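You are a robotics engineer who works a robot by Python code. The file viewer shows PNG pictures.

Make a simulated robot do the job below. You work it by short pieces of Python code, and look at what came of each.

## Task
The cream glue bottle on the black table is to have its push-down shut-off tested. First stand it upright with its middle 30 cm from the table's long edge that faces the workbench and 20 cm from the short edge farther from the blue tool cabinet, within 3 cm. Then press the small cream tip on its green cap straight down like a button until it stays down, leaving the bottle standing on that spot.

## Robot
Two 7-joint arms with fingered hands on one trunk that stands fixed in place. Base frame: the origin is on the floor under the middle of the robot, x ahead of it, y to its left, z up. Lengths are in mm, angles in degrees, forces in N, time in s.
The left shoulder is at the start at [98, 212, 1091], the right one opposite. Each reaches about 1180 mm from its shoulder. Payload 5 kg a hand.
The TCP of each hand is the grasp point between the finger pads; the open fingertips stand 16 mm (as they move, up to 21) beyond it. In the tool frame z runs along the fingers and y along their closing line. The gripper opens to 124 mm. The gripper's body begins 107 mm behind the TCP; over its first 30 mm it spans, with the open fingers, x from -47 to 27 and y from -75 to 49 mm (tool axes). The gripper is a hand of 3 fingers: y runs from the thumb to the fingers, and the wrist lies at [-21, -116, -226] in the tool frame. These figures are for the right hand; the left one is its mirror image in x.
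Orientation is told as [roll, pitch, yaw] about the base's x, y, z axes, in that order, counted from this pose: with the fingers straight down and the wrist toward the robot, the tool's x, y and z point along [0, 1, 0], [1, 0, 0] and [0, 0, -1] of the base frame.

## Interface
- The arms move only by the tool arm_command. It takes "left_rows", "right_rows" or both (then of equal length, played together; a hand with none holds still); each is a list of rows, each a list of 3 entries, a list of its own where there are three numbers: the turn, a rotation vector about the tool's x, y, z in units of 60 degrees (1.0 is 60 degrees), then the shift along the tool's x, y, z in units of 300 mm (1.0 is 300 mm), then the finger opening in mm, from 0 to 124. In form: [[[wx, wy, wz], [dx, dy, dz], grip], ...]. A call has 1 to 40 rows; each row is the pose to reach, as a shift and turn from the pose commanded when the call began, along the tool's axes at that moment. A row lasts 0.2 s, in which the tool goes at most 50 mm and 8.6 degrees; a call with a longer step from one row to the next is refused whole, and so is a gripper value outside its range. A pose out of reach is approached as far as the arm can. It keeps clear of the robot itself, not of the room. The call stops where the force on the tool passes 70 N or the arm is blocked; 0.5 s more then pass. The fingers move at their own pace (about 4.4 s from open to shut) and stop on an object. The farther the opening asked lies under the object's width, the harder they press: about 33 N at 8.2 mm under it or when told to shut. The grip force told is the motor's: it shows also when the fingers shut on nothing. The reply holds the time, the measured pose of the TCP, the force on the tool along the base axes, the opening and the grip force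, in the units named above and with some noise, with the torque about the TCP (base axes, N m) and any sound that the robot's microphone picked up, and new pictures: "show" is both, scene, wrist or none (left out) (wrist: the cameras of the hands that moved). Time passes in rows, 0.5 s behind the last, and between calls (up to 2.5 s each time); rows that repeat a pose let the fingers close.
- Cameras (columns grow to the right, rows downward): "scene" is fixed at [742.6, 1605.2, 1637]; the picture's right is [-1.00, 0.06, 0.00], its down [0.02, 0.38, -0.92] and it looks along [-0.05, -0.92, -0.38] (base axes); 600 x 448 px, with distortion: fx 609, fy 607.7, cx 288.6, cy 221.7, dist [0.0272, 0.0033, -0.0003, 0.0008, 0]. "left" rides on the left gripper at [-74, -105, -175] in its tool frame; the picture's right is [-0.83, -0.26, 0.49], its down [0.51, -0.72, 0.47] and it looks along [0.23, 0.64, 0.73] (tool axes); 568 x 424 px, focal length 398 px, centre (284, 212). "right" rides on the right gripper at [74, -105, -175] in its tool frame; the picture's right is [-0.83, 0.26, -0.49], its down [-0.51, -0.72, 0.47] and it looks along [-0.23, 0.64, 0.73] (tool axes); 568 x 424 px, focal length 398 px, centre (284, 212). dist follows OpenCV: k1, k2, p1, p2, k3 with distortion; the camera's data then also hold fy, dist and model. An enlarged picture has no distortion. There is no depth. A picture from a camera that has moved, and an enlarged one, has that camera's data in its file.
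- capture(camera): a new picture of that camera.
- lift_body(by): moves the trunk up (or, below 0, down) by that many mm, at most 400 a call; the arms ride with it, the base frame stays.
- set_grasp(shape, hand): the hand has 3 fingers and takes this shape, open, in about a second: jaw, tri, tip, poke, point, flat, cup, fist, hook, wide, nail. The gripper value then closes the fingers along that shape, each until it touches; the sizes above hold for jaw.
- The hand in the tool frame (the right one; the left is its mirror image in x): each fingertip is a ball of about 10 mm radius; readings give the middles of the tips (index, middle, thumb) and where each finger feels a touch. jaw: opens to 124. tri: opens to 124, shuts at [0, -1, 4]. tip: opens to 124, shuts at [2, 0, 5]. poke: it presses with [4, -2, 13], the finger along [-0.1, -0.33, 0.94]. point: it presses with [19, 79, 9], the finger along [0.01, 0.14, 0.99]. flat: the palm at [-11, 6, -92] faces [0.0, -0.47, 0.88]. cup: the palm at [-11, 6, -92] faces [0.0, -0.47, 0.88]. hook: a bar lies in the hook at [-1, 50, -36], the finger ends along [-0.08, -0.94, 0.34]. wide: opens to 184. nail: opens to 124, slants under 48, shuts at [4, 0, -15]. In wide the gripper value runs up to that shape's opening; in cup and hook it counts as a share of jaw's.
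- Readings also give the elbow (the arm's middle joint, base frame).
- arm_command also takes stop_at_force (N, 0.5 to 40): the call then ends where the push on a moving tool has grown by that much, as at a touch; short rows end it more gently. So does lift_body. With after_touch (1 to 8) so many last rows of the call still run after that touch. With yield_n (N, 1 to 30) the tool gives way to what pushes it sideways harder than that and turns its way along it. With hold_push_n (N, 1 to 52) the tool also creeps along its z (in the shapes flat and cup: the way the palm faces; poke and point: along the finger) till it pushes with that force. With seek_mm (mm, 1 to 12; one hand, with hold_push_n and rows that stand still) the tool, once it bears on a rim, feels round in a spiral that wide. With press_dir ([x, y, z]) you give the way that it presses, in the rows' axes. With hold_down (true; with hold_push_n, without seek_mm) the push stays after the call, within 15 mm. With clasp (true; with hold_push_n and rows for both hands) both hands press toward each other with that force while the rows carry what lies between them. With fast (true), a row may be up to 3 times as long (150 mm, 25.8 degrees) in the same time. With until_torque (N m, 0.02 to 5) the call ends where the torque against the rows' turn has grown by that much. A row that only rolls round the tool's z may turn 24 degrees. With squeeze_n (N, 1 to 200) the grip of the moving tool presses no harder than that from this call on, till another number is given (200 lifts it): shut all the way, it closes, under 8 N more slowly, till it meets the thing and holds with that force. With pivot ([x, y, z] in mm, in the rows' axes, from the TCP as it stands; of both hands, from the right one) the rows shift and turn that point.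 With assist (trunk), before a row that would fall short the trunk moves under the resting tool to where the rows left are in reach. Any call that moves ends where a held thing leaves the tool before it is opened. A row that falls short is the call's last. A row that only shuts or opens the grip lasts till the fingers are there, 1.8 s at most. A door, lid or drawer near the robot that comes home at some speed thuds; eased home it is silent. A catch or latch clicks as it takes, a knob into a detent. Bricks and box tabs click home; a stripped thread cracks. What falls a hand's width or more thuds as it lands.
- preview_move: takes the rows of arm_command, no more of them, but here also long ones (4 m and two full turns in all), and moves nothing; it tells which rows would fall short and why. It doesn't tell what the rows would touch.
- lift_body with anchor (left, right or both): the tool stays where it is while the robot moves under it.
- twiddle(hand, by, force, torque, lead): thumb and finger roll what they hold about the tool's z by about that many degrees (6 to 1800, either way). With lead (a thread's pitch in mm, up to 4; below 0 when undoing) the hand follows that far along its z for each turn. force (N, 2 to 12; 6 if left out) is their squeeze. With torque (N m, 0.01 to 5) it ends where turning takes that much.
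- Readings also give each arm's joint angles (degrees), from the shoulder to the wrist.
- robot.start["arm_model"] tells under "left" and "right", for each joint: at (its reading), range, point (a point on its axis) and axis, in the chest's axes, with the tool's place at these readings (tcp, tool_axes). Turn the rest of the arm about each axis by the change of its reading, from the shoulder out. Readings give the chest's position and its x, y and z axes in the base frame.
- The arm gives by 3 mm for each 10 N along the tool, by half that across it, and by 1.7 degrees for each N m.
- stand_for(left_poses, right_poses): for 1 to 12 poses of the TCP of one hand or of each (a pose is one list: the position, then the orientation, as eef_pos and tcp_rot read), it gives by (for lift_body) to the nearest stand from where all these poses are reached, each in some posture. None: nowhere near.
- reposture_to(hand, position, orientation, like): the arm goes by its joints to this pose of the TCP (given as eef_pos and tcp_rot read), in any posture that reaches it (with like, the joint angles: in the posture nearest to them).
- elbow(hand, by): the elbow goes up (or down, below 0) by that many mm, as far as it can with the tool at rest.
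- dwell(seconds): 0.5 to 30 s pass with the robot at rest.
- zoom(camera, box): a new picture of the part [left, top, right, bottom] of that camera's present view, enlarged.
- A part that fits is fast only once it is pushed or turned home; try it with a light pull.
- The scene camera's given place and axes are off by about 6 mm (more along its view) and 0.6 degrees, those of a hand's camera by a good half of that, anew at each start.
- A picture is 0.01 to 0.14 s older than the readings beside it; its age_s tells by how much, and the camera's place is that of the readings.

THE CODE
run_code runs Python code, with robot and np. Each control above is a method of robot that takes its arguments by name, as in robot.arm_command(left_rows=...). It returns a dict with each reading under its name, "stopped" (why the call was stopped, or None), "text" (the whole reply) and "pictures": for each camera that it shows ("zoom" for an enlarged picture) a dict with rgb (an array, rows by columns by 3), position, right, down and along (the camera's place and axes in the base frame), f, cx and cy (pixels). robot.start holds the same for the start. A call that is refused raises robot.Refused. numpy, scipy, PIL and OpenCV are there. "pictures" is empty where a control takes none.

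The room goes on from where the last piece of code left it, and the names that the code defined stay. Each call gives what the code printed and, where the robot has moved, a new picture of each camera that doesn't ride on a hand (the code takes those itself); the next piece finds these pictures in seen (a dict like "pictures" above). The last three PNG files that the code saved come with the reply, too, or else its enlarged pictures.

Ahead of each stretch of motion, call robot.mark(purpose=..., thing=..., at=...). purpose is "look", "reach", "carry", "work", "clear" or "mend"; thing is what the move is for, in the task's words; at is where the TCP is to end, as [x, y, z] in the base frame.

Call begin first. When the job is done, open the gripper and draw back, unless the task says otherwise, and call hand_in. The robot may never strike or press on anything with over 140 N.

Request:
begin()

```text
The code runs in /workdir/runs/start0.
time: 0.0
left_eef_pos: [576.3, 633.2, 1296.7]
left_tcp_rot: [0.0, -0.1, 0.0]
left_contact_force: [-0.5, -0.6, 0.2]
left_wrist_torque: [-0.04, -0.01, -0.01]
left_grip_width: 123.7
left_grasp_force: 0.0
left_shape: jaw
left_fingertips: [[-9.6, 70.7, 3.1], [16.0, 70.3, 5.2], [-0.2, -72.3, 1.7]]
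left_joint angles: [45.7, 109.0, 24.7, 87.1, 107.0, -87.2, 5.1]
left_elbow: [98.1, 662.0, 1263.9]
right_eef_pos: [499.7, 90.8, 1334.8]
right_tcp_rot: [0.0, 0.1, 0.0]
right_contact_force: [-0.1, 0.0, -0.3]
right_wrist_torque: [-0.01, 0.01, -0.01]
right_grip_width: 123.7
right_grasp_force: 0.0
right_shape: jaw
right_fingertips: [[8.3, 71.0, 4.4], [-15.7, 72.1, 5.2], [-0.2, -72.0, 1.7]]
right_joint angles: [162.4, 17.8, -63.9, 104.9, -83.4, 115.2, -91.6]
right_elbow: [462.1, -326.8, 1381.7]
trunk travel left (down, up): [-280.0, 283.0]
chest position: [81.6, -0.4, 1104.1]
chest axes: [[0.8099, 0.0003, -0.5866], [-0.0004, 1.0, 0.0], [0.5866, 0.0002, 0.8099]]
at 0 s; pictures: scene
```

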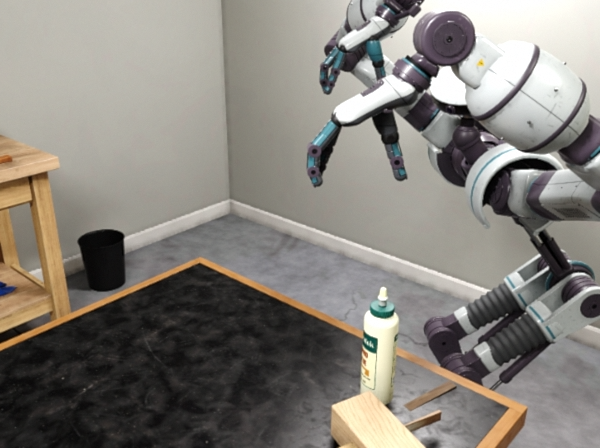

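```python
from PIL import Image
import json
print(robot.start.keys())
for k,v in robot.start.items():
    if k not in('pictures','text'): print(k,v)
P={}
for c in ['scene','left','right']:
    r=robot.capture(camera=c)
    p=r['pictures'][c]; P[c]=p
    print(c,{k:v for k,v in p.items() if k!='rgb'})
    Image.fromarray(p['rgb']).resize((p['rgb'].shape[1]*2,p['rgb'].shape[0]*2),Image.LANCZOS).save(f'{c}0.png')
```

```text
dict_keys(['stopped', 'text', 'time', 'left_eef_pos', 'left_tcp_rot', 'left_contact_force', 'left_wrist_torque', 'left_grip_width', 'left_grasp_force', 'left_shape', 'left_fingertips', 'left_joint angles', 'left_elbow', 'right_eef_pos', 'right_tcp_rot', 'right_contact_force', 'right_wrist_torque', 'right_grip_width', 'right_grasp_force', 'right_shape', 'right_fingertips', 'right_joint angles', 'right_elbow', 'trunk travel left (down, up)', 'chest position', 'chest axes', 'pictures', 'arm_model'])
stopped None
time 0.0
left_eef_pos [576.3, 633.2, 1296.7]
left_tcp_rot [0.0, -0.1, 0.0]
left_contact_force [-0.5, -0.6, 0.2]
left_wrist_torque [-0.04, -0.01, -0.01]
left_grip_width 123.7
left_grasp_force 0.0
left_shape jaw
left_fingertips [[-9.6, 70.7, 3.1], [16.0, 70.3, 5.2], [-0.2, -72.3, 1.7]]
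left_joint angles [45.7, 109.0, 24.7, 87.1, 107.0, -87.2, 5.1]
left_elbow [98.1, 662.0, 1263.9]
right_eef_pos [499.7, 90.8, 1334.8]
right_tcp_rot [0.0, 0.1, 0.0]
right_contact_force [-0.1, 0.0, -0.3]
right_wrist_torque [-0.01, 0.01, -0.01]
right_grip_width 123.7
right_grasp_force 0.0
right_shape jaw
right_fingertips [[8.3, 71.0, 4.4], [-15.7, 72.1, 5.2], [-0.2, -72.0, 1.7]]
right_joint angles [162.4, 17.8, -63.9, 104.9, -83.4, 115.2, -91.6]
right_elbow [462.1, -326.8, 1381.7]
trunk travel left (down, up) [-280.0, 283.0]
chest position [81.6, -0.4, 1104.1]
chest axes [[0.8099, 0.0003, -0.5866], [-0.0004, 1.0, 0.0], [0.5866, 0.0002, 0.8099]]
arm_model {'left': {'at': [45.7, 109.0, 24.72, 87.11, 107.01, -87.18, 5.09], 'range': [[-66.0, 170.0], [-23.0, 147.0], [-147.0, 147.0], [2.0, 144.0], [-164.0, 164.0], [-115.0, 115.0], [-172.0, 172.0]], 'point': [[20.0, 127.9, 0.0], [20.0, 211.7, 0.0], [-13.5, 347.4, 32.6], [-78.9, 659.2, 142.0], [-39.9, 680.8, 280.9], [61.9, 654.3, 562.1], [114.5, 654.3, 546.0]], 'axis': [[0.0, -1.0, 0.0], [0.6984, 0.0, 0.7157], [0.233, -0.9455, -0.2274], [0.9067, 0.2958, -0.3005], [-0.3392, 0.0883, -0.9365], [-0.0258, -0.9961, -0.0846], [-0.9559, -0.0002, 0.2937]], 'slides': [False, False, False, False, False, False, False], 'tcp': [288.0, 633.0, 447.4], 'tool_axes': [[-0.0003, 1.0, -0.0002], [0.8098, 0.0003, 0.5867], [0.5867, 0.0, -0.8098]]}, 'right': {'at': [162.4, 17.82, -63.86, 104.86, -83.4, 115.16, -91.6], 'range': [[-66.0, 170.0], [-23.0, 147.0], [-147.0, 147.0], [2.0, 144.0], [-164.0, 164.0], [-115.0, 115.0], [-172.0, 172.0]], 'point': [[20.0, -128.0, 0.0], [20.0, -211.7, 0.0], [61.3, -255.6, 130.2], [145.6, -327.4, 448.3], [96.1, -202.3, 504.5], [-23.9, 69.3, 549.3], [28.7, 69.3, 533.1]], 'axis': [[0.0, -1.0, 0.0], [0.9532, 0.0, -0.3024], [0.2879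, -0.306, 0.9075], [-0.8965, -0.4194, 0.143], [-0.3994, 0.9046, 0.1491], [-0.2937, 0.0278, -0.9555], [0.9559, 0.0005, -0.2938]], 'slides': [False, False, False, False, False, False, False], 'tcp': [202.2, 90.7, 434.6], 'tool_axes': [[-0.0005, 1.0, 0.0], [0.8099, 0.0004, 0.5866], [0.5866, 0.0003, -0.8099]]}}
scene {'position': array([ 742.6, 1605.2, 1637. ]), 'right': array([-0.9983,  0.0583,  0.    ]), 'down': array([ 0.0224,  0.3831, -0.9234]), 'along': array([-0.0538, -0.9219, -0.3838]), 'f': 609.0, 'cx': 288.6, 'cy': 221.7, 'fy': 607.7, 'dist': array([ 0.0272,  0.0033, -0.0003,  0.0008,  0.    ]), 'model': 'radial', 'age_s': 0.026}
left {'position': array([ 471.5,  559.8, 1471.1]), 'right': array([-0.2604, -0.8301, -0.493 ]), 'down': array([-0.7222,  0.5063, -0.4712]), 'along': array([ 0.6408,  0.2334, -0.7315]), 'f': 397.9, 'cx': 284.0, 'cy': 212.0, 'age_s': 0.045}
right {'position': array([ 393.9,  164.9, 1510.8]), 'right': array([ 0.2628, -0.8302,  0.4917]), 'down': array([-0.7215, -0.5074, -0.4711]), 'along': array([ 0.6406, -0.2309, -0.7323]), 'f': 397.9, 'cx': 284.0, 'cy': 212.0, 'age_s': 0.052}
at 0 s; pictures: scene0.png, left0.png, right0.png
```

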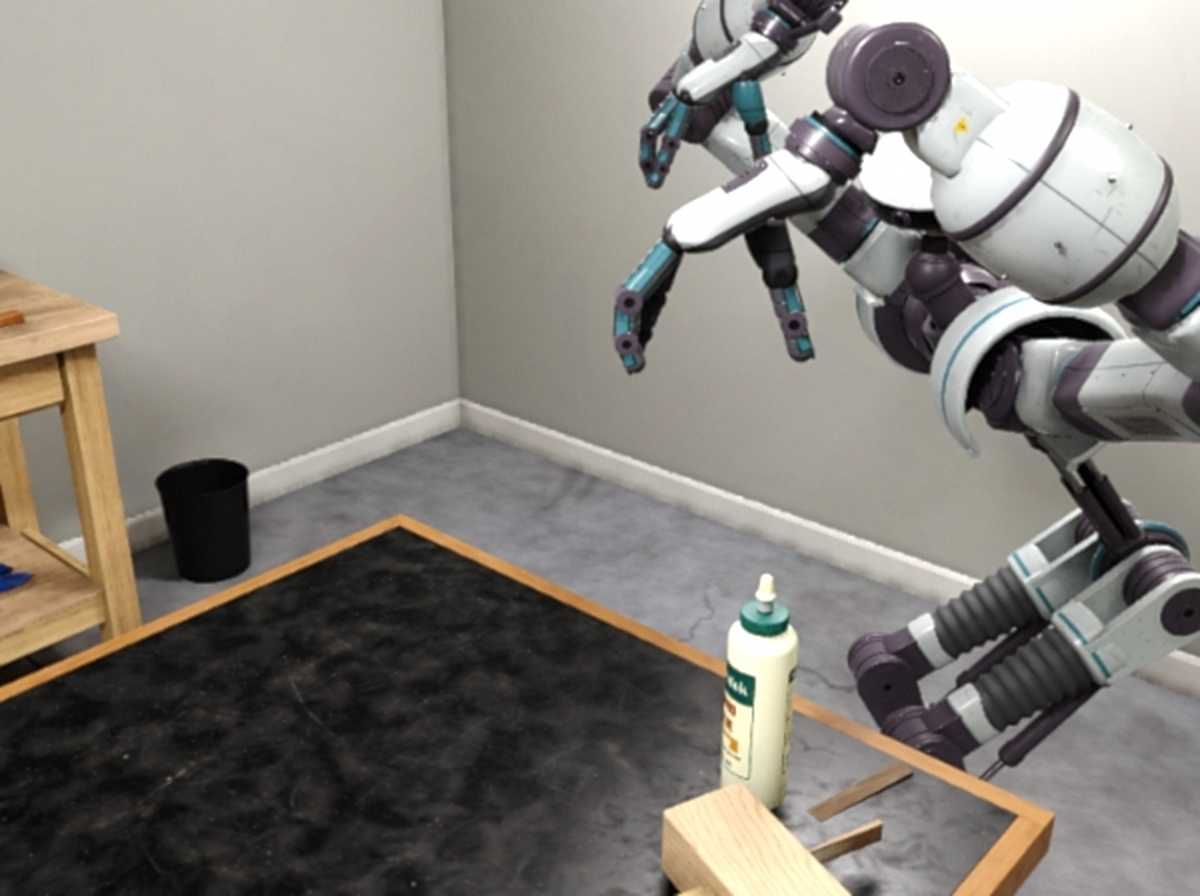

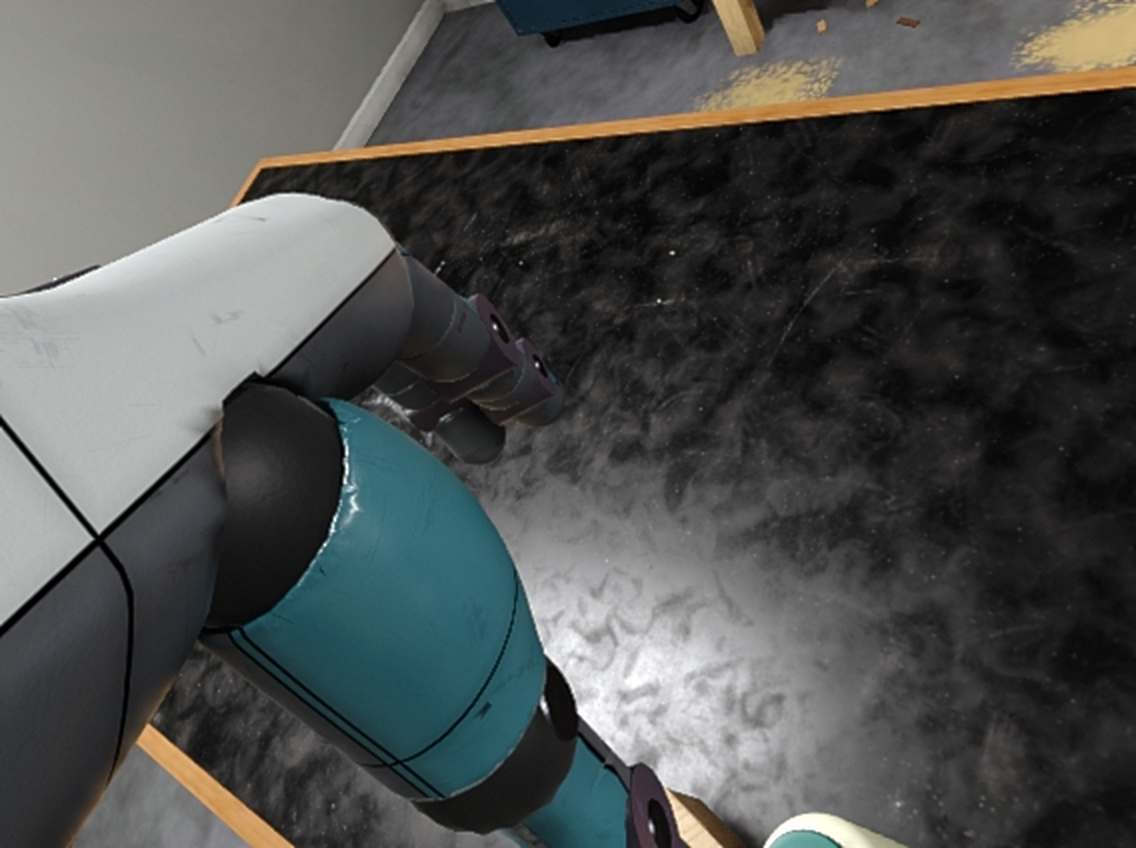

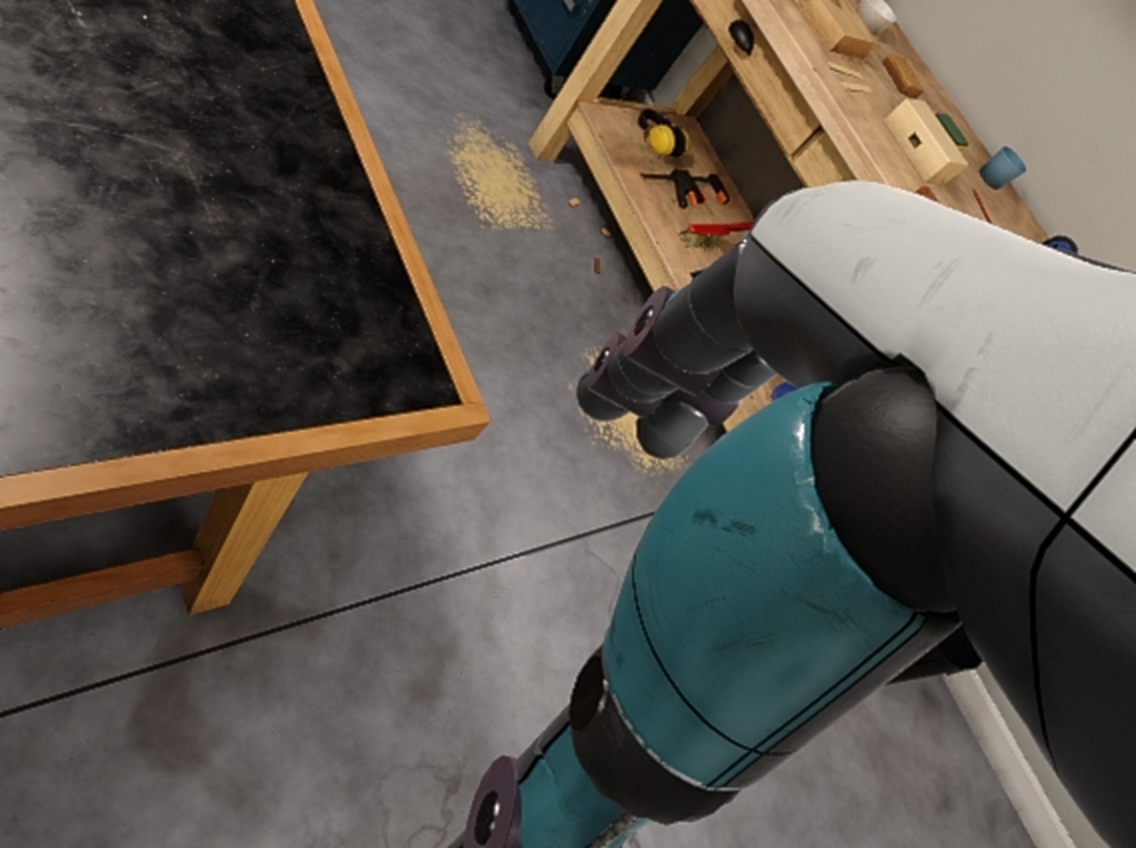

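```python
import cv2
def ray(p,u,v):
    if 'dist' in p and p.get('dist') is not None:
        K=np.array([[p['f'],0,p['cx']],[0,p.get('fy',p['f']),p['cy']],[0,0,1.]])
        x,y=cv2.undistortPoints(np.array([[[u,v]]],float),K,np.array(p['dist'],float))[0,0]
    else:
        x=(u-p['cx'])/p['f']; y=(v-p['cy'])/p.get('fy',p['f'])
    d=np.array(p['right'])*x+np.array(p['down'])*y+np.array(p['along'])
    return np.array(p['position'],float),d/np.linalg.norm(d)
def onz(p,u,v,z):
    o,d=ray(p,u,v); return o+d*(z-o[2])/d[2]
def tri(rs):
    A=np.zeros((3,3));b=np.zeros(3)
    for o,d in rs:
        M=np.eye(3)-np.outer(d,d);A+=M;b+=M@o
    X=np.linalg.solve(A,b)
    return X,[np.linalg.norm(np.cross(X-o,d)) for o,d in rs]
def proj(p,X):
    q=np.array(X,float)-p['position']; z=q@p['along']; x=q@p['right']/z; y=q@p['down']/z
    if p.get('dist') is not None:
        k1,k2,p1,p2,k3=p['dist']; r2=x*x+y*y; s=1+k1*r2+k2*r2*r2+k3*r2**3
        x,y=x*s+2*p1*x*y+p2*(r2+2*x*x), y*s+p1*(r2+2*y*y)+2*p2*x*y
    return np.array([p['cx']+p['f']*x,p['cy']+p.get('fy',p['f'])*y])
print(tri([ray(P['scene'],200,257.3),ray(P['right'],244.5,205.5)]))
Z={}
def zoom(cam,box,name):
    r=robot.zoom(camera=cam,box=box); p=r['pictures']['zoom']; Z[name]=p
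    Image.fromarray(p['rgb']).save(name+'.png'); print(name,p['rgb'].shape,{k:v for k,v in p.items() if k!='rgb'}); return p
zoom('scene',[320,275,460,415],'sb')
zoom('scene',[150,220,250,295],'sc')
zoom('right',[195,170,295,245],'rc')
```

```text
(array([900.49662414,  51.42637095, 886.85233829]), [np.float64(1.0675879312523442), np.float64(1.0675879312526426)])
sb (447, 600, 3) {'position': array([ 742.6, 1605.2, 1637. ]), 'right': array([-0.9983,  0.0583,  0.    ]), 'down': array([ 0.0224,  0.3831, -0.9234]), 'along': array([-0.0538, -0.9219, -0.3838]), 'f': 1944.2, 'cx': -22.8, 'cy': -170.1, 'age_s': 0.026}
sc (447, 600, 3) {'position': array([ 742.6, 1605.2, 1637. ]), 'right': array([-0.9983,  0.0583,  0.    ]), 'down': array([ 0.0224,  0.3831, -0.9234]), 'along': array([-0.0538, -0.9219, -0.3838]), 'f': 3620.0, 'cx': 826.3, 'cy': 10.2, 'age_s': 0.026}
rc (424, 568, 3) {'position': array([ 393.9,  164.9, 1510.8]), 'right': array([ 0.2628, -0.8302,  0.4917]), 'down': array([-0.7215, -0.5074, -0.4711]), 'along': array([ 0.6406, -0.2309, -0.7323]), 'f': 2249.6, 'cx': 504.5, 'cy': 237.4, 'age_s': 0.052}
at 0 s; pictures: sb.png, sc.png, rc.png
```

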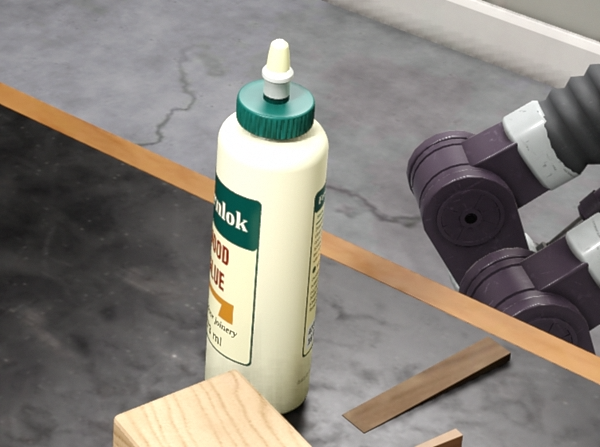

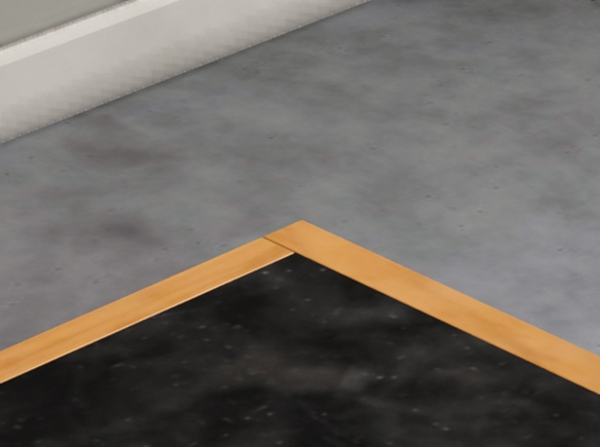

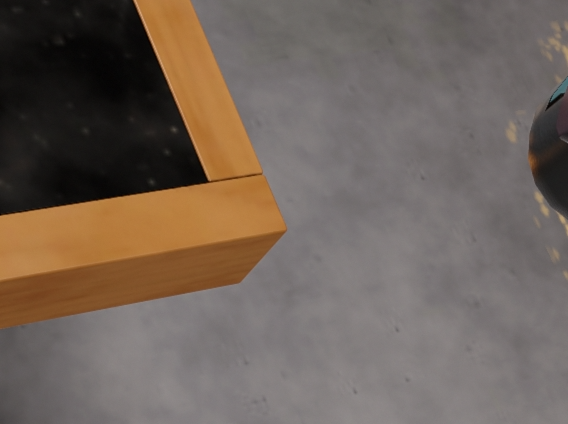

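```python
A,e=tri([ray(Z['sc'],303,220),ray(Z['rc'],287,230)]);print(A,e)
Ai,e=tri([ray(Z['sc'],296,253),ray(Z['rc'],209,182)]);print(Ai,e)
zoom('scene',[470,370,570,445],'sd')
zoom('left',[80,45,180,120],'lc')
zoom('left',[320,334,480,424],'lb')
```

```text
[897.7352897   43.17254812 881.91128045] [np.float64(3.8803932569388144), np.float64(3.8803932569387856)]
[898.76173594  76.04333599 880.96367872] [np.float64(3.6276394459391725), np.float64(3.627639445939185)]
sd (447, 600, 3) {'position': array([ 742.6, 1605.2, 1637. ]), 'right': array([-0.9983,  0.0583,  0.    ]), 'down': array([ 0.0224,  0.3831, -0.9234]), 'along': array([-0.0538, -0.9219, -0.3838]), 'f': 3631.9, 'cx': -1069.2, 'cy': -879.5, 'age_s': 0.026}
lc (424, 568, 3) {'position': array([ 471.5,  559.8, 1471.1]), 'right': array([-0.2604, -0.8301, -0.493 ]), 'down': array([-0.7222,  0.5063, -0.4712]), 'along': array([ 0.6408,  0.2334, -0.7315]), 'f': 2249.6, 'cx': 1154.6, 'cy': 944.1, 'age_s': 0.045}
lb (424, 568, 3) {'position': array([ 471.5,  559.8, 1471.1]), 'right': array([-0.2604, -0.8301, -0.493 ]), 'down': array([-0.7222,  0.5063, -0.4712]), 'along': array([ 0.6408,  0.2334, -0.7315]), 'f': 1412.7, 'cx': -127.8, 'cy': -328.6, 'age_s': 0.045}
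at 0 s; pictures: sd.png, lc.png, lb.png
```

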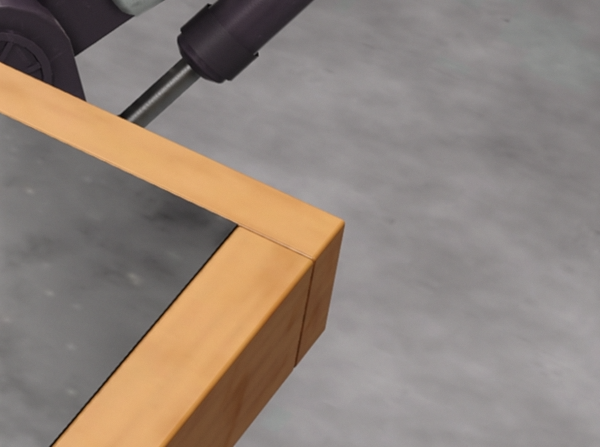

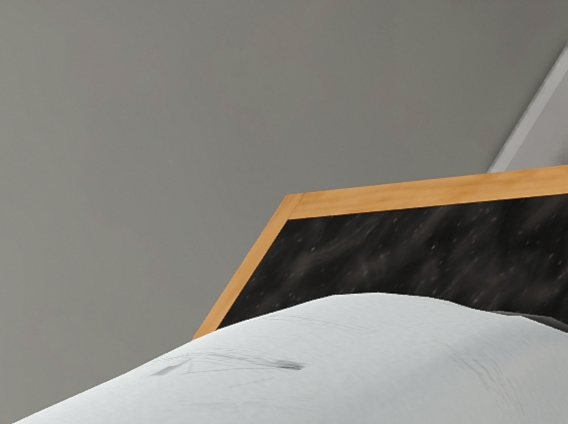

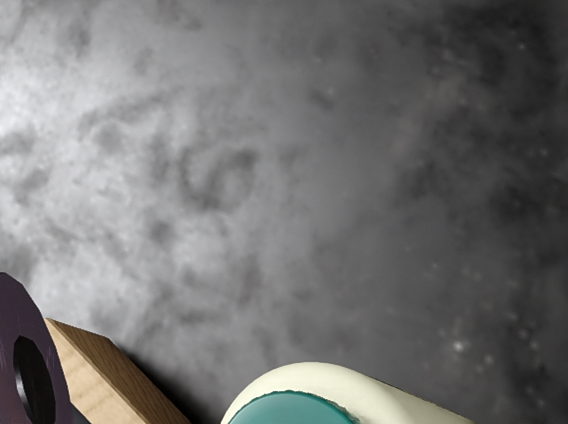

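```python
np.set_printoptions(precision=1,suppress=True)
for zt in [870,881,890]:
    print('z',zt)
    As=onz(Z['sc'],303,220,zt);Ar=onz(Z['rc'],287,230,zt);B=onz(Z['sd'],345,222,zt);C=onz(Z['lc'],287,194,zt)
    print(As,Ar,B,C,np.linalg.norm(As-B),np.linalg.norm(Ar-C))
    ang=lambda v:np.degrees(np.arctan2(v[1],v[0]))
    print('AB',ang(B-As),'AC',ang(C-Ar))
    print('scene long',ang(onz(P['scene'],0,343.5,zt)-As),'right long',ang(onz(P['right'],157,0,zt)-Ar),'right short',ang(onz(P['right'],0,253.5,zt)-Ar), 'left long',ang(C-onz(P['left'],568,33.5,zt)),onz(P['left'],568,33.5,zt))
    print('left near edge',onz(P['left'],69,370,zt),onz(P['left'],129,424,zt))
    print('bottle base front',onz(Z['sb'],262,418,zt),onz(Z['sb'],307,394,zt))
print(tri([ray(Z['sb'],232,371),ray(Z['lb'],110,337)]))
print(tri([ray(Z['sb'],114,416),ray(Z['lb'],48,318)]))
zoom('scene',[360,280,410,325],'st')
zoom('scene',[310,360,470,448],'sk')
```

```text
z 870
[903.6  12.5 870. ] [902.4  42.3 870. ] [239.2 700.5 870. ] [2007.7 1161.6  870. ] 956.5239172976618 1573.179691828184
AB 133.99967693742718 AC 45.36089489539136
scene long 45.39928536197751 right long 44.45987058554466 right short 134.74199551257374 left long 45.189627563119195 [1008.4  155.7  870. ]
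left near edge [ 927.5 1373.6  870. ] [ 743.3 1188.3  870. ]
bottle base front [519.1 682.8 870. ] [487.6 662.7 870. ]
z 881
[901.3  35.3 881. ] [893.6  44.4 881. ] [246.4 713.5 881. ] [1979.6 1150.6  881. ] 942.8058428644487 1550.2313292203917
AB 133.9996769374272 AC 45.52998957180614
scene long 45.399285361977526 right long 44.45987058554465 right short 134.74199551257374 left long 45.189627563119195 [998.6 163.1 881. ]
left near edge [ 919.1 1358.7  881. ] [ 738.3 1176.8  881. ]
bottle base front [522.3 696.  881. ] [491.3 676.2 881. ]
z 890
[899.4  54.  890. ] [886.5  46.1 890. ] [252.3 724.1 890. ] [1956.6 1141.6  890. ] 931.5819637827292 1531.4657128694057
AB 133.9996769374272 AC 45.67210807589472
scene long 45.399285361977526 right long 44.459870585544664 right short 134.74199551257377 left long 45.189627563119195 [990.6 169.1 890. ]
left near edge [ 912.3 1346.5  890. ] [ 734.3 1167.4  890. ]
bottle base front [524.9 706.8 890. ] [494.3 687.3 890. ]
(array([575.1, 732.3, 954. ]), [np.float64(25.10139601699932), np.float64(25.101396016999495)])
(array([618.8, 752.8, 933.8]), [np.float64(0.7847020315972749), np.float64(0.7847020315970245)])
st (447, 600, 3) {'position': array([ 742.6, 1605.2, 1637. ]), 'right': array([-1. ,  0.1,  0. ]), 'down': array([ 0. ,  0.4, -0.9]), 'along': array([-0.1, -0.9, -0.4]), 'f': 6042.2, 'cx': -655.0, 'cy': -579.3, 'age_s': 0.026}
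sk (447, 600, 3) {'position': array([ 742.6, 1605.2, 1637. ]), 'right': array([-1. ,  0.1,  0. ]), 'down': array([ 0. ,  0.4, -0.9]), 'along': array([-0.1, -0.9, -0.4]), 'f': 2293.6, 'cx': -80.1, 'cy': -421.5, 'age_s': 0.026}
at 0 s; pictures: st.png, sk.png
```

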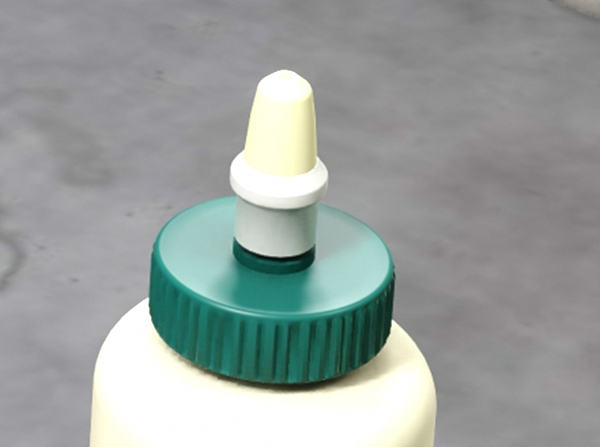

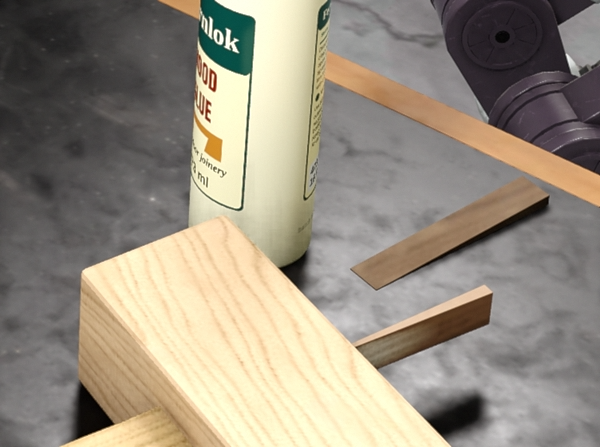

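```python
zt=882.
A=np.array([894,44,zt]);u=np.array([np.cos(np.radians(44.9)),np.sin(np.radians(44.9)),0]);v=np.array([-u[1],u[0],0])
tf=lambda X:np.array([(X-A)@u,(X-A)@v])
print('cabinet caster',tf(onz(P['left'],276,22,0)),tf(onz(P['left'],344,10,0)),'bench leg',tf(onz(P['left'],373,27,0)),tf(onz(P['right'],272,79,0)))
print('B',tf(onz(Z['sd'],345,222,zt)),'C',tf(onz(Z['lc'],287,194,zt)))
T=A+200*u+300*v;print('target',T)
from scipy.optimize import least_squares
o,d=ray(Z['st'],273,255)
for z in [1070,1080,1090,1100]:
    c=o+d*(z-o[2])/d[2]; dep=(c-o)@Z['st']['along']
    pts=[onz(Z['lb'],*q,z) for q in [(232,420),(250,403),(270,394),(292,391),(315,394),(335,404),(350,417)]]
    print(z,c,'r',122*dep/6042,[round(np.linalg.norm((q-c)[:2]),1) for q in pts])
    s=least_squares(lambda a:[np.linalg.norm(q[:2]-a[:2])-22 for q in pts],c[:2]);print('  left fit',s.x,s.fun)
# overlay a cylinder
def overlay(p,c,rings,name,sc=2):
    im=cv2.resize(p['rgb'],None,fx=sc,fy=sc,interpolation=cv2.INTER_CUBIC)
    for r,z in rings:
        pts=np.array([(proj(p,[c[0]+r*np.cos(t),c[1]+r*np.sin(t),z])+.5)*sc-.5 for t in np.linspace(0,2*np.pi,60)])
        cv2.polylines(im,[np.round(pts*16).astype(np.int32)],True,(255,0,0),1,cv2.LINE_AA,4)
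    Image.fromarray(im).save(name)
c=o+d*(1083-o[2])/d[2]
overlay(Z['sb'],c,[(32,882),(32,1050),(22,1083),(22,1068),(4,1118)],'ov.png')
```

```text
cabinet caster [ 2161.5 -1391. ] [ 1572.6 -1384.3] bench leg [ 1288.6 -1181.9] [ 1251.4 -1207.5]
B [ 15.2 931.7] C [1547.6   18.6]
target [823.9 397.7 882. ]
1070 [ 516.3  651.5 1070. ] r 22.393654807586422 [np.float64(28.1), np.float64(27.6), np.float64(26.7), np.float64(25.6), np.float64(24.4), np.float64(22.8), np.float64(21.2)]
  left fit [521.2 655.7] [-0.1 -0.  -0.   0.1  0.3  0.1 -0.3]
1080 [ 520.3  668.3 1080. ] r 21.9987049873468 [np.float64(19.8), np.float64(23.9), np.float64(27.2), np.float64(30.1), np.float64(32.7), np.float64(34.2), np.float64(34.9)]
  left fit [519.3 653.5] [-0.2 -0.   0.   0.1  0.3  0.1 -0.4]
1090 [ 524.3  685.1 1090. ] r 21.603755167107185 [np.float64(28.6), np.float64(34.6), np.float64(39.6), np.float64(44.1), np.float64(48.2), np.float64(50.8), np.float64(52.4)]
  left fit [517.5 651.4] [-0.3 -0.   0.1  0.2  0.3  0.  -0.5]
1100 [ 528.3  701.9 1100. ] r 21.208805346867564 [np.float64(45.4), np.float64(51.3), np.float64(56.5), np.float64(61.5), np.float64(65.9), np.float64(69.1), np.float64(71.0)]
  left fit [515.7 649.2] [-0.4 -0.   0.1  0.2  0.4  0.  -0.6]
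at 0 s; pictures: ov.png
```

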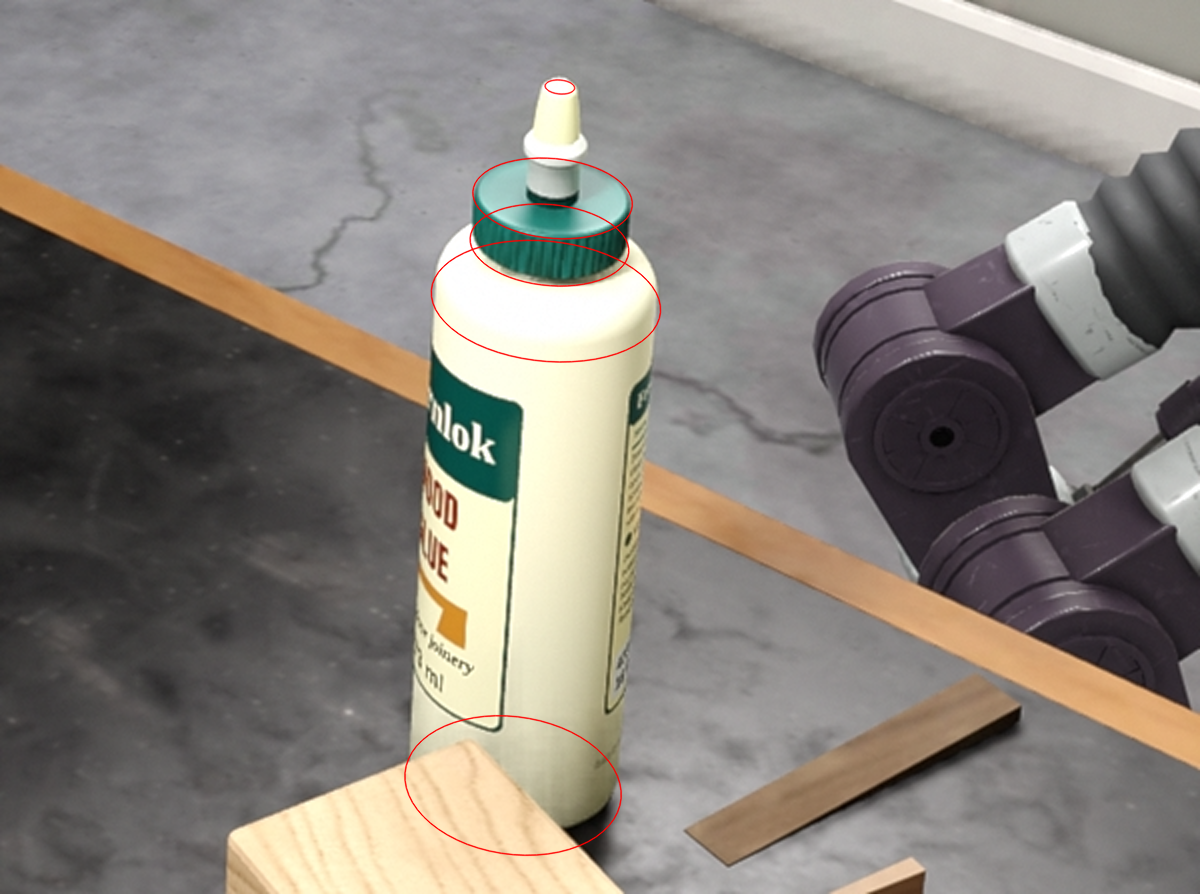

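```python
from scipy.spatial.transform import Rotation as Rot, Slerp
Rref=np.array([[0,1,0],[1,0,0],[0,0,-1.]]).T
def Rof(rpy): return Rot.from_euler('xyz',rpy,degrees=True).as_matrix()@Rref
def rpyof(R): return Rot.from_matrix(R@Rref.T).as_euler('xyz',degrees=True)
def Rside(psi,th):
    psi,th=np.radians([psi,th]); z=np.array([np.cos(th)*np.cos(psi),np.cos(th)*np.sin(psi),-np.sin(th)]); y=np.array([-np.sin(psi),np.cos(psi),0]); return np.array([np.cross(y,z),y,z]).T
def rows_of(cur,poses,grip):
    p0,R0=cur; g=grip if hasattr(grip,'__len__') else [grip]*len(poses)
    return [[(Rot.from_matrix(R0.T@R).as_rotvec(degrees=True)/60).tolist(),(R0.T@(np.array(p)-p0)/300).tolist(),float(gi)] for (p,R),gi in zip(poses,g)]
def bez(cp,t):
    cp=[np.array(c,float) for c in cp]
    while len(cp)>1: cp=[a*(1-t)+b*t for a,b in zip(cp[:-1],cp[1:])]
    return cp[0]
def ease(t): return t*t*(3-2*t)
def path(cp,R0,R1,n,r0=0,r1=1):
    sl=Slerp([0,1],Rot.from_matrix([R0,R1]))
    return [(bez(cp,ease(i/n)),sl(ease(float(np.clip((i/n-r0)/(r1-r0),0,1)))).as_matrix()) for i in range(1,n+1)]
def steps(cur,poses):
    a=[cur]+poses
    return max(np.linalg.norm(q[0]-p[0]) for p,q in zip(a,a[1:])),max(np.degrees(Rot.from_matrix(p[1].T@q[1]).magnitude()) for p,q in zip(a,a[1:]))
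cur=(np.array(robot.start['left_eef_pos']),Rof(robot.start['left_tcp_rot']))
bot=np.array([520,655,zt])
for psi,th in [(5,30),(-10,30),(15,25)]:
    Rg=Rside(psi,th); G=bot+[0,0,122]; pre=G-Rg[:,2]*115
    ps=path([cur[0],[430,640,1230],pre],cur[1],Rg,22)
    allp=ps+[(G,Rg),(G+[0,0,40],Rg),(T+[0,0,160],Rside(psi-15,th)),(T+[0,0,122],Rside(psi-15,th))]
    print(psi,th,steps(cur,ps),pre)
    r=robot.preview_move(left_rows=rows_of(cur,allp,124)); print(r['text'])
print(r.keys())
```

```text
5 30 (np.float64(19.251619423716676), np.float64(7.366300730648206)) [ 420.8  646.3 1061.5]
left hand would fall short: row 19, 20, 21, 22, 23 (row 19: joint 4 at its end (1 is at the shoulder); short by 9.0 mm and 3.0 degrees; another posture of the arm reaches the last pose; with assist the robot looks for a place from which the rows are in reach)
left fingertips at the last pose, as now bent (base frame): [[845.0, 466.0, 1009.0], [833.0, 468.0, 987.0], [814.0, 326.0, 1002.0]]
-10 30 (np.float64(19.388371033445896), np.float64(6.584235629340808)) [ 421.9  672.3 1061.5]
every row is in reach
left fingertips at the last pose, as now bent (base frame): [[862.0, 459.0, 1009.0], [851.0, 463.0, 987.0], [796.0, 332.0, 1002.0]]
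15 25 (np.float64(19.845380447733955), np.float64(8.03457636992657)) [ 419.3  628.  1052.6]
left hand would fall short: row 16, 17, 18, 19, 20, 21, 22, 23 (row 16: joint 4 at its end (1 is at the shoulder); short by 10.0 mm and 3.0 degrees; another posture of the arm reaches the last pose; with assist the robot looks for a place from which the rows are in reach)
left fingertips at the last pose, as now bent (base frame): [[832.0, 469.0, 1010.0], [822.0, 469.0, 987.0], [826.0, 326.0, 1002.0]]
dict_keys(['stopped', 'text', 'left hand would fall short', 'left fingertips at the last pose, as now bent (base frame)', 'pictures'])
at 0 s; pictures: scene
```

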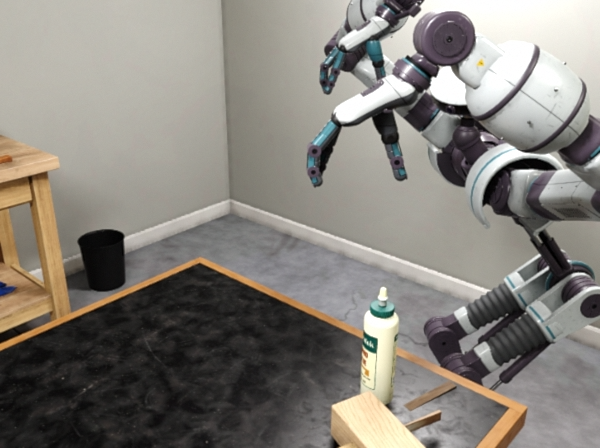

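```python
AM=robot.start['arm_model']
def fk(hand,q,rd):
    m=AM[hand]; Rm=np.eye(3); t=np.zeros(3); pts=[]
    for i in range(7):
        p=np.array(m['point'][i]); a=np.array(m['axis'][i]); pts.append(Rm@p+t)
        Ri=Rot.from_rotvec(a/np.linalg.norm(a)*np.radians(q[i]-m['at'][i])).as_matrix()
        t=t+Rm@(p-Ri@p); Rm=Rm@Ri
    C=np.array(rd['chest axes']).T; c=np.array(rd['chest position'])
    return C@(Rm@np.array(m['tcp'])+t)+c, C@Rm@np.array(m['tool_axes']).T, [C@p+c for p in pts]
def ik(hand,q0,pose,rd):
    lo,hi=np.array(AM[hand]['range']).T
    def f(q):
        p,R,_=fk(hand,q,rd); return np.r_[p-pose[0],5*Rot.from_matrix(R.T@pose[1]).as_rotvec(degrees=True),0.05*(q-q0)]
    return least_squares(f,np.clip(q0,lo+.1,hi-.1),bounds=(lo,hi)).x
rd=robot.start
Rg=Rside(-12,30); G=bot+[0,0,122]; pre=G-Rg[:,2]*100
ps=path([cur[0],[440,660,1240],pre],cur[1],Rg,20)
Rp=Rside(-25,30)
allp=ps+path([pre,G],Rg,Rg,3)+path([G,G+[0,0,80],T+[0,0,200],T+[0,0,122]],Rg,Rp,10)
q=np.array(rd['left_joint angles'])
for k,po in enumerate(allp):
    q=ik('left',q,po,rd); _,_,pts=fk('left',q,rd)
    tips=[po[0]+po[1]@np.array(t) for t in rd['left_fingertips']]
    def dist(t):
        return min(np.hypot(max(np.linalg.norm((t-bot)[:2])-r,0),max(t[2]-z,0)) for r,z in[(32,1055),(22,1075),(8,1112)])-10
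    if k%2 or k>19: print(k,po[0],q,'elb',pts[3],'wr',pts[5],round(min(map(dist,tips))))
print(steps(cur,ps)); print(robot.preview_move(left_rows=rows_of(cur,allp,124))['text'])
print('wall',tf(onz(P['scene'],300,238,0)),'robot',tf(np.zeros(3)))
```

```text
1 [ 568.8  634.7 1293.4] [ 48.8 106.6  24.   88.9 104.9 -88.1   8. ] elb [  95.9  665.8 1246.2] wr [ 447.4  657.4 1515.9] 170
3 [ 549.4  638.6 1283.5] [ 56.7  99.3  23.3  93.2  98.3 -92.1  15.8] elb [  95.7  681.1 1189.7] wr [ 414.   664.  1497.5] 160
5 [ 523.6  644.1 1266.2] [  63.    85.8   30.5   99.4   86.  -102.7   25.5] elb [ 132.7  689.8 1091.3] wr [ 368.3  669.8 1466.1] 147
7 [ 496.6  650.4 1240.8] [  62.2   73.7   42.7  106.7   75.3 -111.1   34. ] elb [ 170.4  677.3 1004.5] wr [ 319.1  671.  1421.8] 128
9 [ 472.9  656.6 1207.7] [  58.9   64.2   53.3  114.4   67.2 -115.    41.9] elb [188.6 654.5 932.6] wr [ 274.8  665.1 1367.1] 98
11 [ 454.9  662.1 1168.9] [  54.    55.9   61.8  121.8   60.8 -115.    49.3] elb [188.7 625.3 867.6] wr [ 241.3  652.5 1306.8] 76
13 [ 443.5  666.7 1128.3] [  52.2   47.3   66.5  128.1   53.6 -114.3   54.6] elb [195.5 585.2 808. ] wr [ 220.8  635.9 1247.5] 66
15 [ 437.7  670.2 1091.3] [  50.8   39.7   69.1  132.6   47.3 -112.2   58.4] elb [199.2 542.6 760.5] wr [ 211.7  619.5 1196.7] 67
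17 [ 435.7  672.3 1064.3] [  50.    34.1   70.3  135.3   42.7 -109.9   60.8] elb [201.4 507.8 729.7] wr [ 209.6  607.3 1161.4] 63
19 [ 435.3  673.  1054. ] [  49.8   32.    70.5  136.2   41.  -108.8   61.6] elb [202.2 493.7 718.8] wr [ 209.7  602.6 1148.3] 64
20 [ 457.3  668.3 1041. ] [  49.5   30.1   67.5  136.2   38.4 -106.1   61.8] elb [204.1 479.7 709.2] wr [ 231.6  597.9 1135.3] 49
21 [ 498.   659.7 1017. ] [  49.1   26.7   62.   135.4   33.6 -101.    62.1] elb [208.1 454.8 694. ] wr [ 272.4  589.3 1111.2] 30
22 [ 520.  655. 1004.] [ 49.   25.1  59.  134.7  31.  -98.3  62.3] elb [210.6 442.1 687.2] wr [ 294.4  584.6 1098.3] 28
23 [ 520.7  654.4 1010.5] [ 49.5  25.9  58.8 134.5  31.4 -99.1  62.6] elb [213.7 448.  691.4] wr [ 294.7  585.4 1104.8] 28
24 [ 529.2  647.2 1026.3] [  51.1   27.6   57.1  134.3   31.7 -100.7   63.9] elb [223.9 460.  701.9] wr [ 302.   582.2 1120.6] 23
25 [ 556.4  624.2 1044.4] [  53.9   29.1   51.8  134.4   30.  -101.9   66.8] elb [243.3 468.6 714.5] wr [ 327.6  564.9 1138.7] 22
26 [ 606.5  581.8 1058.3] [  57.8   29.3   42.1  134.    25.6 -102.1   70.9] elb [273.5 466.5 726.1] wr [ 375.9  529.6 1152.5] 61
27 [ 672.   526.3 1063.2] [  62.5   27.7   30.3  132.    18.9 -100.7   74.9] elb [311.1 449.6 734.7] wr [ 439.8  482.  1157.5] 139
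28 [ 737.5  470.9 1057.9] [ 66.4  24.7  19.9 128.2  12.5 -97.6  77.7] elb [344.4 422.2 738.9] wr [ 504.   434.3 1152.1] 224
29 [ 787.5  428.5 1043.8] [ 68.2  21.8  13.5 124.2   8.3 -93.8  79.2] elb [362.7 396.7 737.9] wr [ 553.   399.2 1138.1] 290
30 [ 814.7  405.4 1025.9] [ 68.   20.   10.8 121.7   6.7 -90.4  79.6] elb [365.3 381.5 732.3] wr [ 579.6  382.1 1120.1] 327
31 [ 823.2  398.3 1010.4] [ 66.9  19.4  10.4 120.8   6.8 -88.1  79.5] elb [358.9 376.2 725.2] wr [ 587.7  378.9 1104.6] 339
32 [ 823.9  397.7 1004. ] [ 66.2  19.3  10.5 120.7   7.1 -87.2  79.3] elb [354.6 375.4 721.8] wr [ 588.2  379.9 1098.3] 340
(np.float64(21.672464627492353), np.float64(7.127791260295029))
every row is in reach
left fingertips at the last pose, as now bent (base frame): [[862.0, 459.0, 1009.0], [851.0, 463.0, 987.0], [796.0, 332.0, 1002.0]]
wall [-1784.4 -1168.1] robot [-664.3  599.9]
at 0 s; pictures: scene
```

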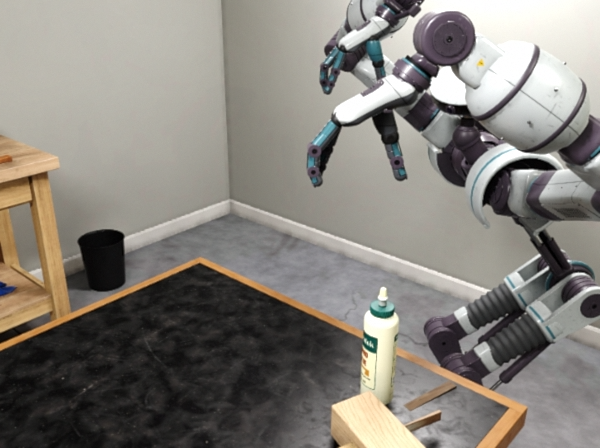

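```python
def tdist(X):
    a,b=tf(X); return np.linalg.norm([max(-a,0,a-1550),max(-b,0,b-945),max(X[2]-zt,0)])
def clear(q,rd=rd,hand='left'):
    pts=fk(hand,q,rd)[2]; c=[]
    for a,b,r in[(pts[2],pts[3],65),(pts[3],pts[4],75),(pts[4],pts[4]+.65*(pts[5]-pts[4]),88),(pts[5],pts[6],55)]:
        c+= [tdist(a+(b-a)*t)-r for t in np.linspace(0,1,6)]
    return min(c)
q0=np.array(rd['left_joint angles'])
for psi,psi2,th in [(-12,-25,30),(-45,-45,30),(-45,-65,30),(-45,-45,45),(-70,-70,35),(-90,-90,35),(-30,-30,15)]:
    Rg=Rside(psi,th); pre=G-Rg[:,2]*100; Rp=Rside(psi2,th)
    ps=path([cur[0],pre+[0,0,190],pre],cur[1],Rg,12)
    allp=ps+path([pre,G],Rg,Rg,3)+path([G,G+[0,0,80],T+[0,0,200],T+[0,0,122]],Rg,Rp,8)
    q=q0.copy();cl=[];out=[]
    for k,po in enumerate(allp):
        q=ik('left',q,po,rd);cl.append(clear(q))
        if k in(11,14,22): out.append((q.copy(),fk('left',q,rd)[2][3]))
    print(psi,psi2,th,'clear',round(min(cl)),robot.preview_move(left_rows=rows_of(cur,allp,124))['text'].split('\n')[0])
    for o_ in out: print('   ',*o_)
print('side wall',tf(onz(P['left'],180,72,0)),tf(onz(P['left'],221,7,0)))
```

```text
-12 -25 30 clear -34 every row is in reach
    [  50.1   31.9   70.5  136.2   40.8 -109.    61.4] [204.  493.2 718.9]
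    [ 49.2  25.   59.  134.7  30.9 -98.5  62.1] [212.3 441.2 687.1]
    [ 66.3  18.7  10.8 120.7   6.8 -87.3  78.7] [356.  371.2 721. ]
-45 -45 30 clear -67 every row is in reach
    [  53.1   40.7   71.8  110.1   67.9 -110.9   41.8] [208.7 549.5 770.6]
    [  52.4   31.9   65.   116.9   62.8 -105.2   42.7] [222.8 492.1 724. ]
    [ 67.3  20.8  18.4 114.6  31.  -85.2  62. ] [357.3 392.2 731.7]
-45 -65 30 clear -88 every row is in reach
    [  53.1   40.7   71.8  110.1   67.9 -110.9   41.8] [208.7 549.5 770.6]
    [  52.4   31.9   65.   116.9   62.8 -105.2   42.7] [222.8 492.1 724. ]
    [ 71.2  23.6  21.8 103.8  51.8 -88.4  45.4] [375.  414.9 757.9]
-45 -45 45 clear -76 every row is in reach
    [  50.9   48.2   64.9  112.    63.8 -113.7   41.4] [188.6 589.7 811.7]
    [  48.4   39.2   59.5  118.3   58.6 -107.8   41.8] [191.2 537.9 753.5]
    [ 71.9  32.5   6.6 112.5  31.3 -93.   66.6] [362.3 471.7 788.4]
-70 -70 35 clear -88 every row is in reach
    [  51.4   53.    60.9   89.3   85.7 -111.    26.6] [184.4 612.3 843.5]
    [  48.7   43.2   59.   101.4   83.1 -107.7   29.9] [188.3 561.3 776.9]
    [ 71.1  33.5  13.6 100.7  60.4 -84.7  45.7] [353.3 482.6 790.3]
-90 -90 35 clear -73 every row is in reach
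    [  49.2   65.3   44.3   71.5  106.1 -108.5   10.7] [163.1 656.5 925.8]
    [  42.6   54.3   49.8   88.3  103.1 -105.8   17.1] [150.2 616.  840. ]
    [ 77.2  43.7   1.3  86.2  85.6 -82.4  29.2] [352.6 542.5 856.6]
-30 -30 15 clear -25 every row is in reach
    [  55.3   27.2   80.   121.7   61.7 -104.3   48.4] [239.1 461.4 708.1]
    [ 56.8  19.4  70.2 125.1  53.7 -97.3  48.4] [266.2 402.5 685.8]
    [ 65.3   1.4  26.1 120.9  13.3 -73.9  62.4] [360.4 239.2 691.8]
side wall [3008.9 -976. ] [ 3002.4 -1737.9]
at 0 s; pictures: scene
```

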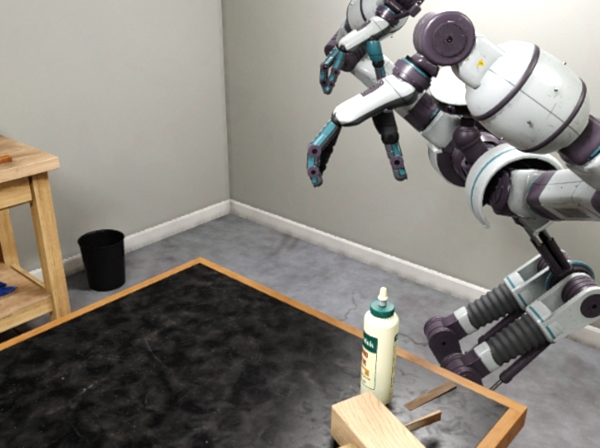

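```python
def ik_e(hand,q0,pose,ez,rd):
    lo,hi=np.array(AM[hand]['range']).T
    def f(q):
        p,R,pts=fk(hand,q,rd); return np.r_[p-pose[0],5*Rot.from_matrix(R.T@pose[1]).as_rotvec(degrees=True),0.02*(q-q0),0.3*(pts[3][2]-ez)]
    return least_squares(f,np.clip(q0,lo+.1,hi-.1),bounds=(lo,hi)).x
def bdist(t): return min(np.hypot(max(np.linalg.norm((t-bot)[:2])-r,0),max(t[2]-z,0)) for r,z in[(32,1055),(22,1075),(8,1112)])-10
for psi,psi2,th,ez in [(-20,-30,30,1264),(-30,-40,30,1264),(-45,-45,30,1264),(-30,-40,30,1200),(-30,-40,30,1330)]:
    Rg=Rside(psi,th); pre=G-Rg[:,2]*100; Rp=Rside(psi2,th)
    q=q0.copy()
    for po in path([cur[0],pre+[0,0,190],pre],cur[1],Rg,8): q=ik_e('left',q,po,ez,rd)
    qpre=q.copy()
    jp=[fk('left',q0+(qpre-q0)*t,rd) for t in np.linspace(0,1,11)]
    print(psi,psi2,th,ez,'pre',qpre,jp[-1][2][3],'jointpath mid',jp[5][0],'min bottle',round(min(bdist(j[0]+j[1]@np.array(t)) for j in jp for t in rd['left_fingertips'])))
    back=T+[0,0,122]-Rp[:,2]*90
    Rk=Rof([0,0,20])
    allp=path([pre,G],Rg,Rg,3)+path([G,G+[0,0,80],T+[0,0,200],T+[0,0,122]],Rg,Rp,8)+path([T+[0,0,122],back,back+[0,0,130],T+[0,0,270]],Rp,Rk,8)
    cl=[]
    for k,po in enumerate(allp):
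        q=ik('left',q,po,rd);cl.append(clear(q))
        if k in(2,10,18): print('    ',q,fk('left',q,rd)[2][3])
    print('   clear',round(min(cl)))
```

```text
-20 -30 30 1264 pre [ 98.1 141.1 -75.4 130.5  50.9 -12.6 128.1] [-208.5  538.4 1263.9] jointpath mid [ 588.3  715.9 1221.9] min bottle 21
     [109.7 127.  -81.4 131.1  37.3 -27.9 135.4] [-150.5  614.5 1169.9]
     [105.   76.4 -65.6 119.7  29.5 -59.6 138.2] [ 237.6  668.7 1054.6]
     [134.7  55.6 -66.8  91.5  65.4 -97.6  48.1] [ 389.3  587.7 1151.7]
   clear 98
-30 -40 30 1264 pre [ 96.8 138.8 -76.  122.7 136.1  -8.3  38.6] [-192.5  552.7 1264. ] jointpath mid [ 579.1  619.3 1191.9] min bottle 46
     [ 78.4 132.3 -70.1 125.9 140.3   9.3  39.2] [ -93.8  588.  1319.6]
     [ 10.2 144.9  -7.9 116.7 163.1  30.1  51.2] [ 298.4  490.8 1426.7]
     [ 14.2 147.   15.5  91.5 115.5 -47.4  47.8] [ 280.4  463.9 1457.1]
   clear 139
-45 -45 30 1264 pre [ 98.4 132.1 -75.5 110.3 164.  -26.3   3.8] [-159.8  589.5 1236.7] jointpath mid [ 560.9  614.4 1197.1] min bottle 49
     [ 96.  126.3 -76.7 116.9 162.9 -13.5   4. ] [-119.5  617.6 1226.4]
     [ 11.4 134.8  -3.2 114.7 163.7  23.5  38.8] [ 269.2  552.5 1382.9]
     [ 14.2 147.   15.5  91.5 115.5 -47.4  47.8] [ 280.4  463.9 1457.1]
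   clear 139
-30 -40 30 1200 pre [107.9 136.9 -78.2 122.7 109.1 -16.1  61.7] [-209.4  563.8 1200. ] jointpath mid [ 563.5  664.4 1211.2] min bottle 43
     [118.  126.6 -85.6 125.8  66.2 -21.6  99.9] [-156.3  616.6 1130.5]
     [116.6  79.8 -79.  116.7  36.9 -44.9 130.7] [ 216.2  676.1 1079.9]
     [142.6  57.  -78.1  91.5  70.  -93.   50. ] [ 373.3  593.6 1182.4]
   clear 115
-30 -40 30 1330 pre [ 90.2 140.2 -74.2 123.  164.   -5.9  13.3] [-177.3  544.1 1301.7] jointpath mid [ 582.5  574.9 1187.6] min bottle 34
     [ 83.9 131.  -71.9 125.9 164.    7.3  13.5] [-109.1  594.7 1293.5]
     [ 10.2 144.9  -7.9 116.7 163.1  30.1  51.2] [ 298.4  490.8 1426.7]
     [ 14.2 147.   15.5  91.5 115.5 -47.4  47.8] [ 280.4  463.9 1457.1]
   clear 139
at 0 s; pictures: none, as the robot has not moved
```

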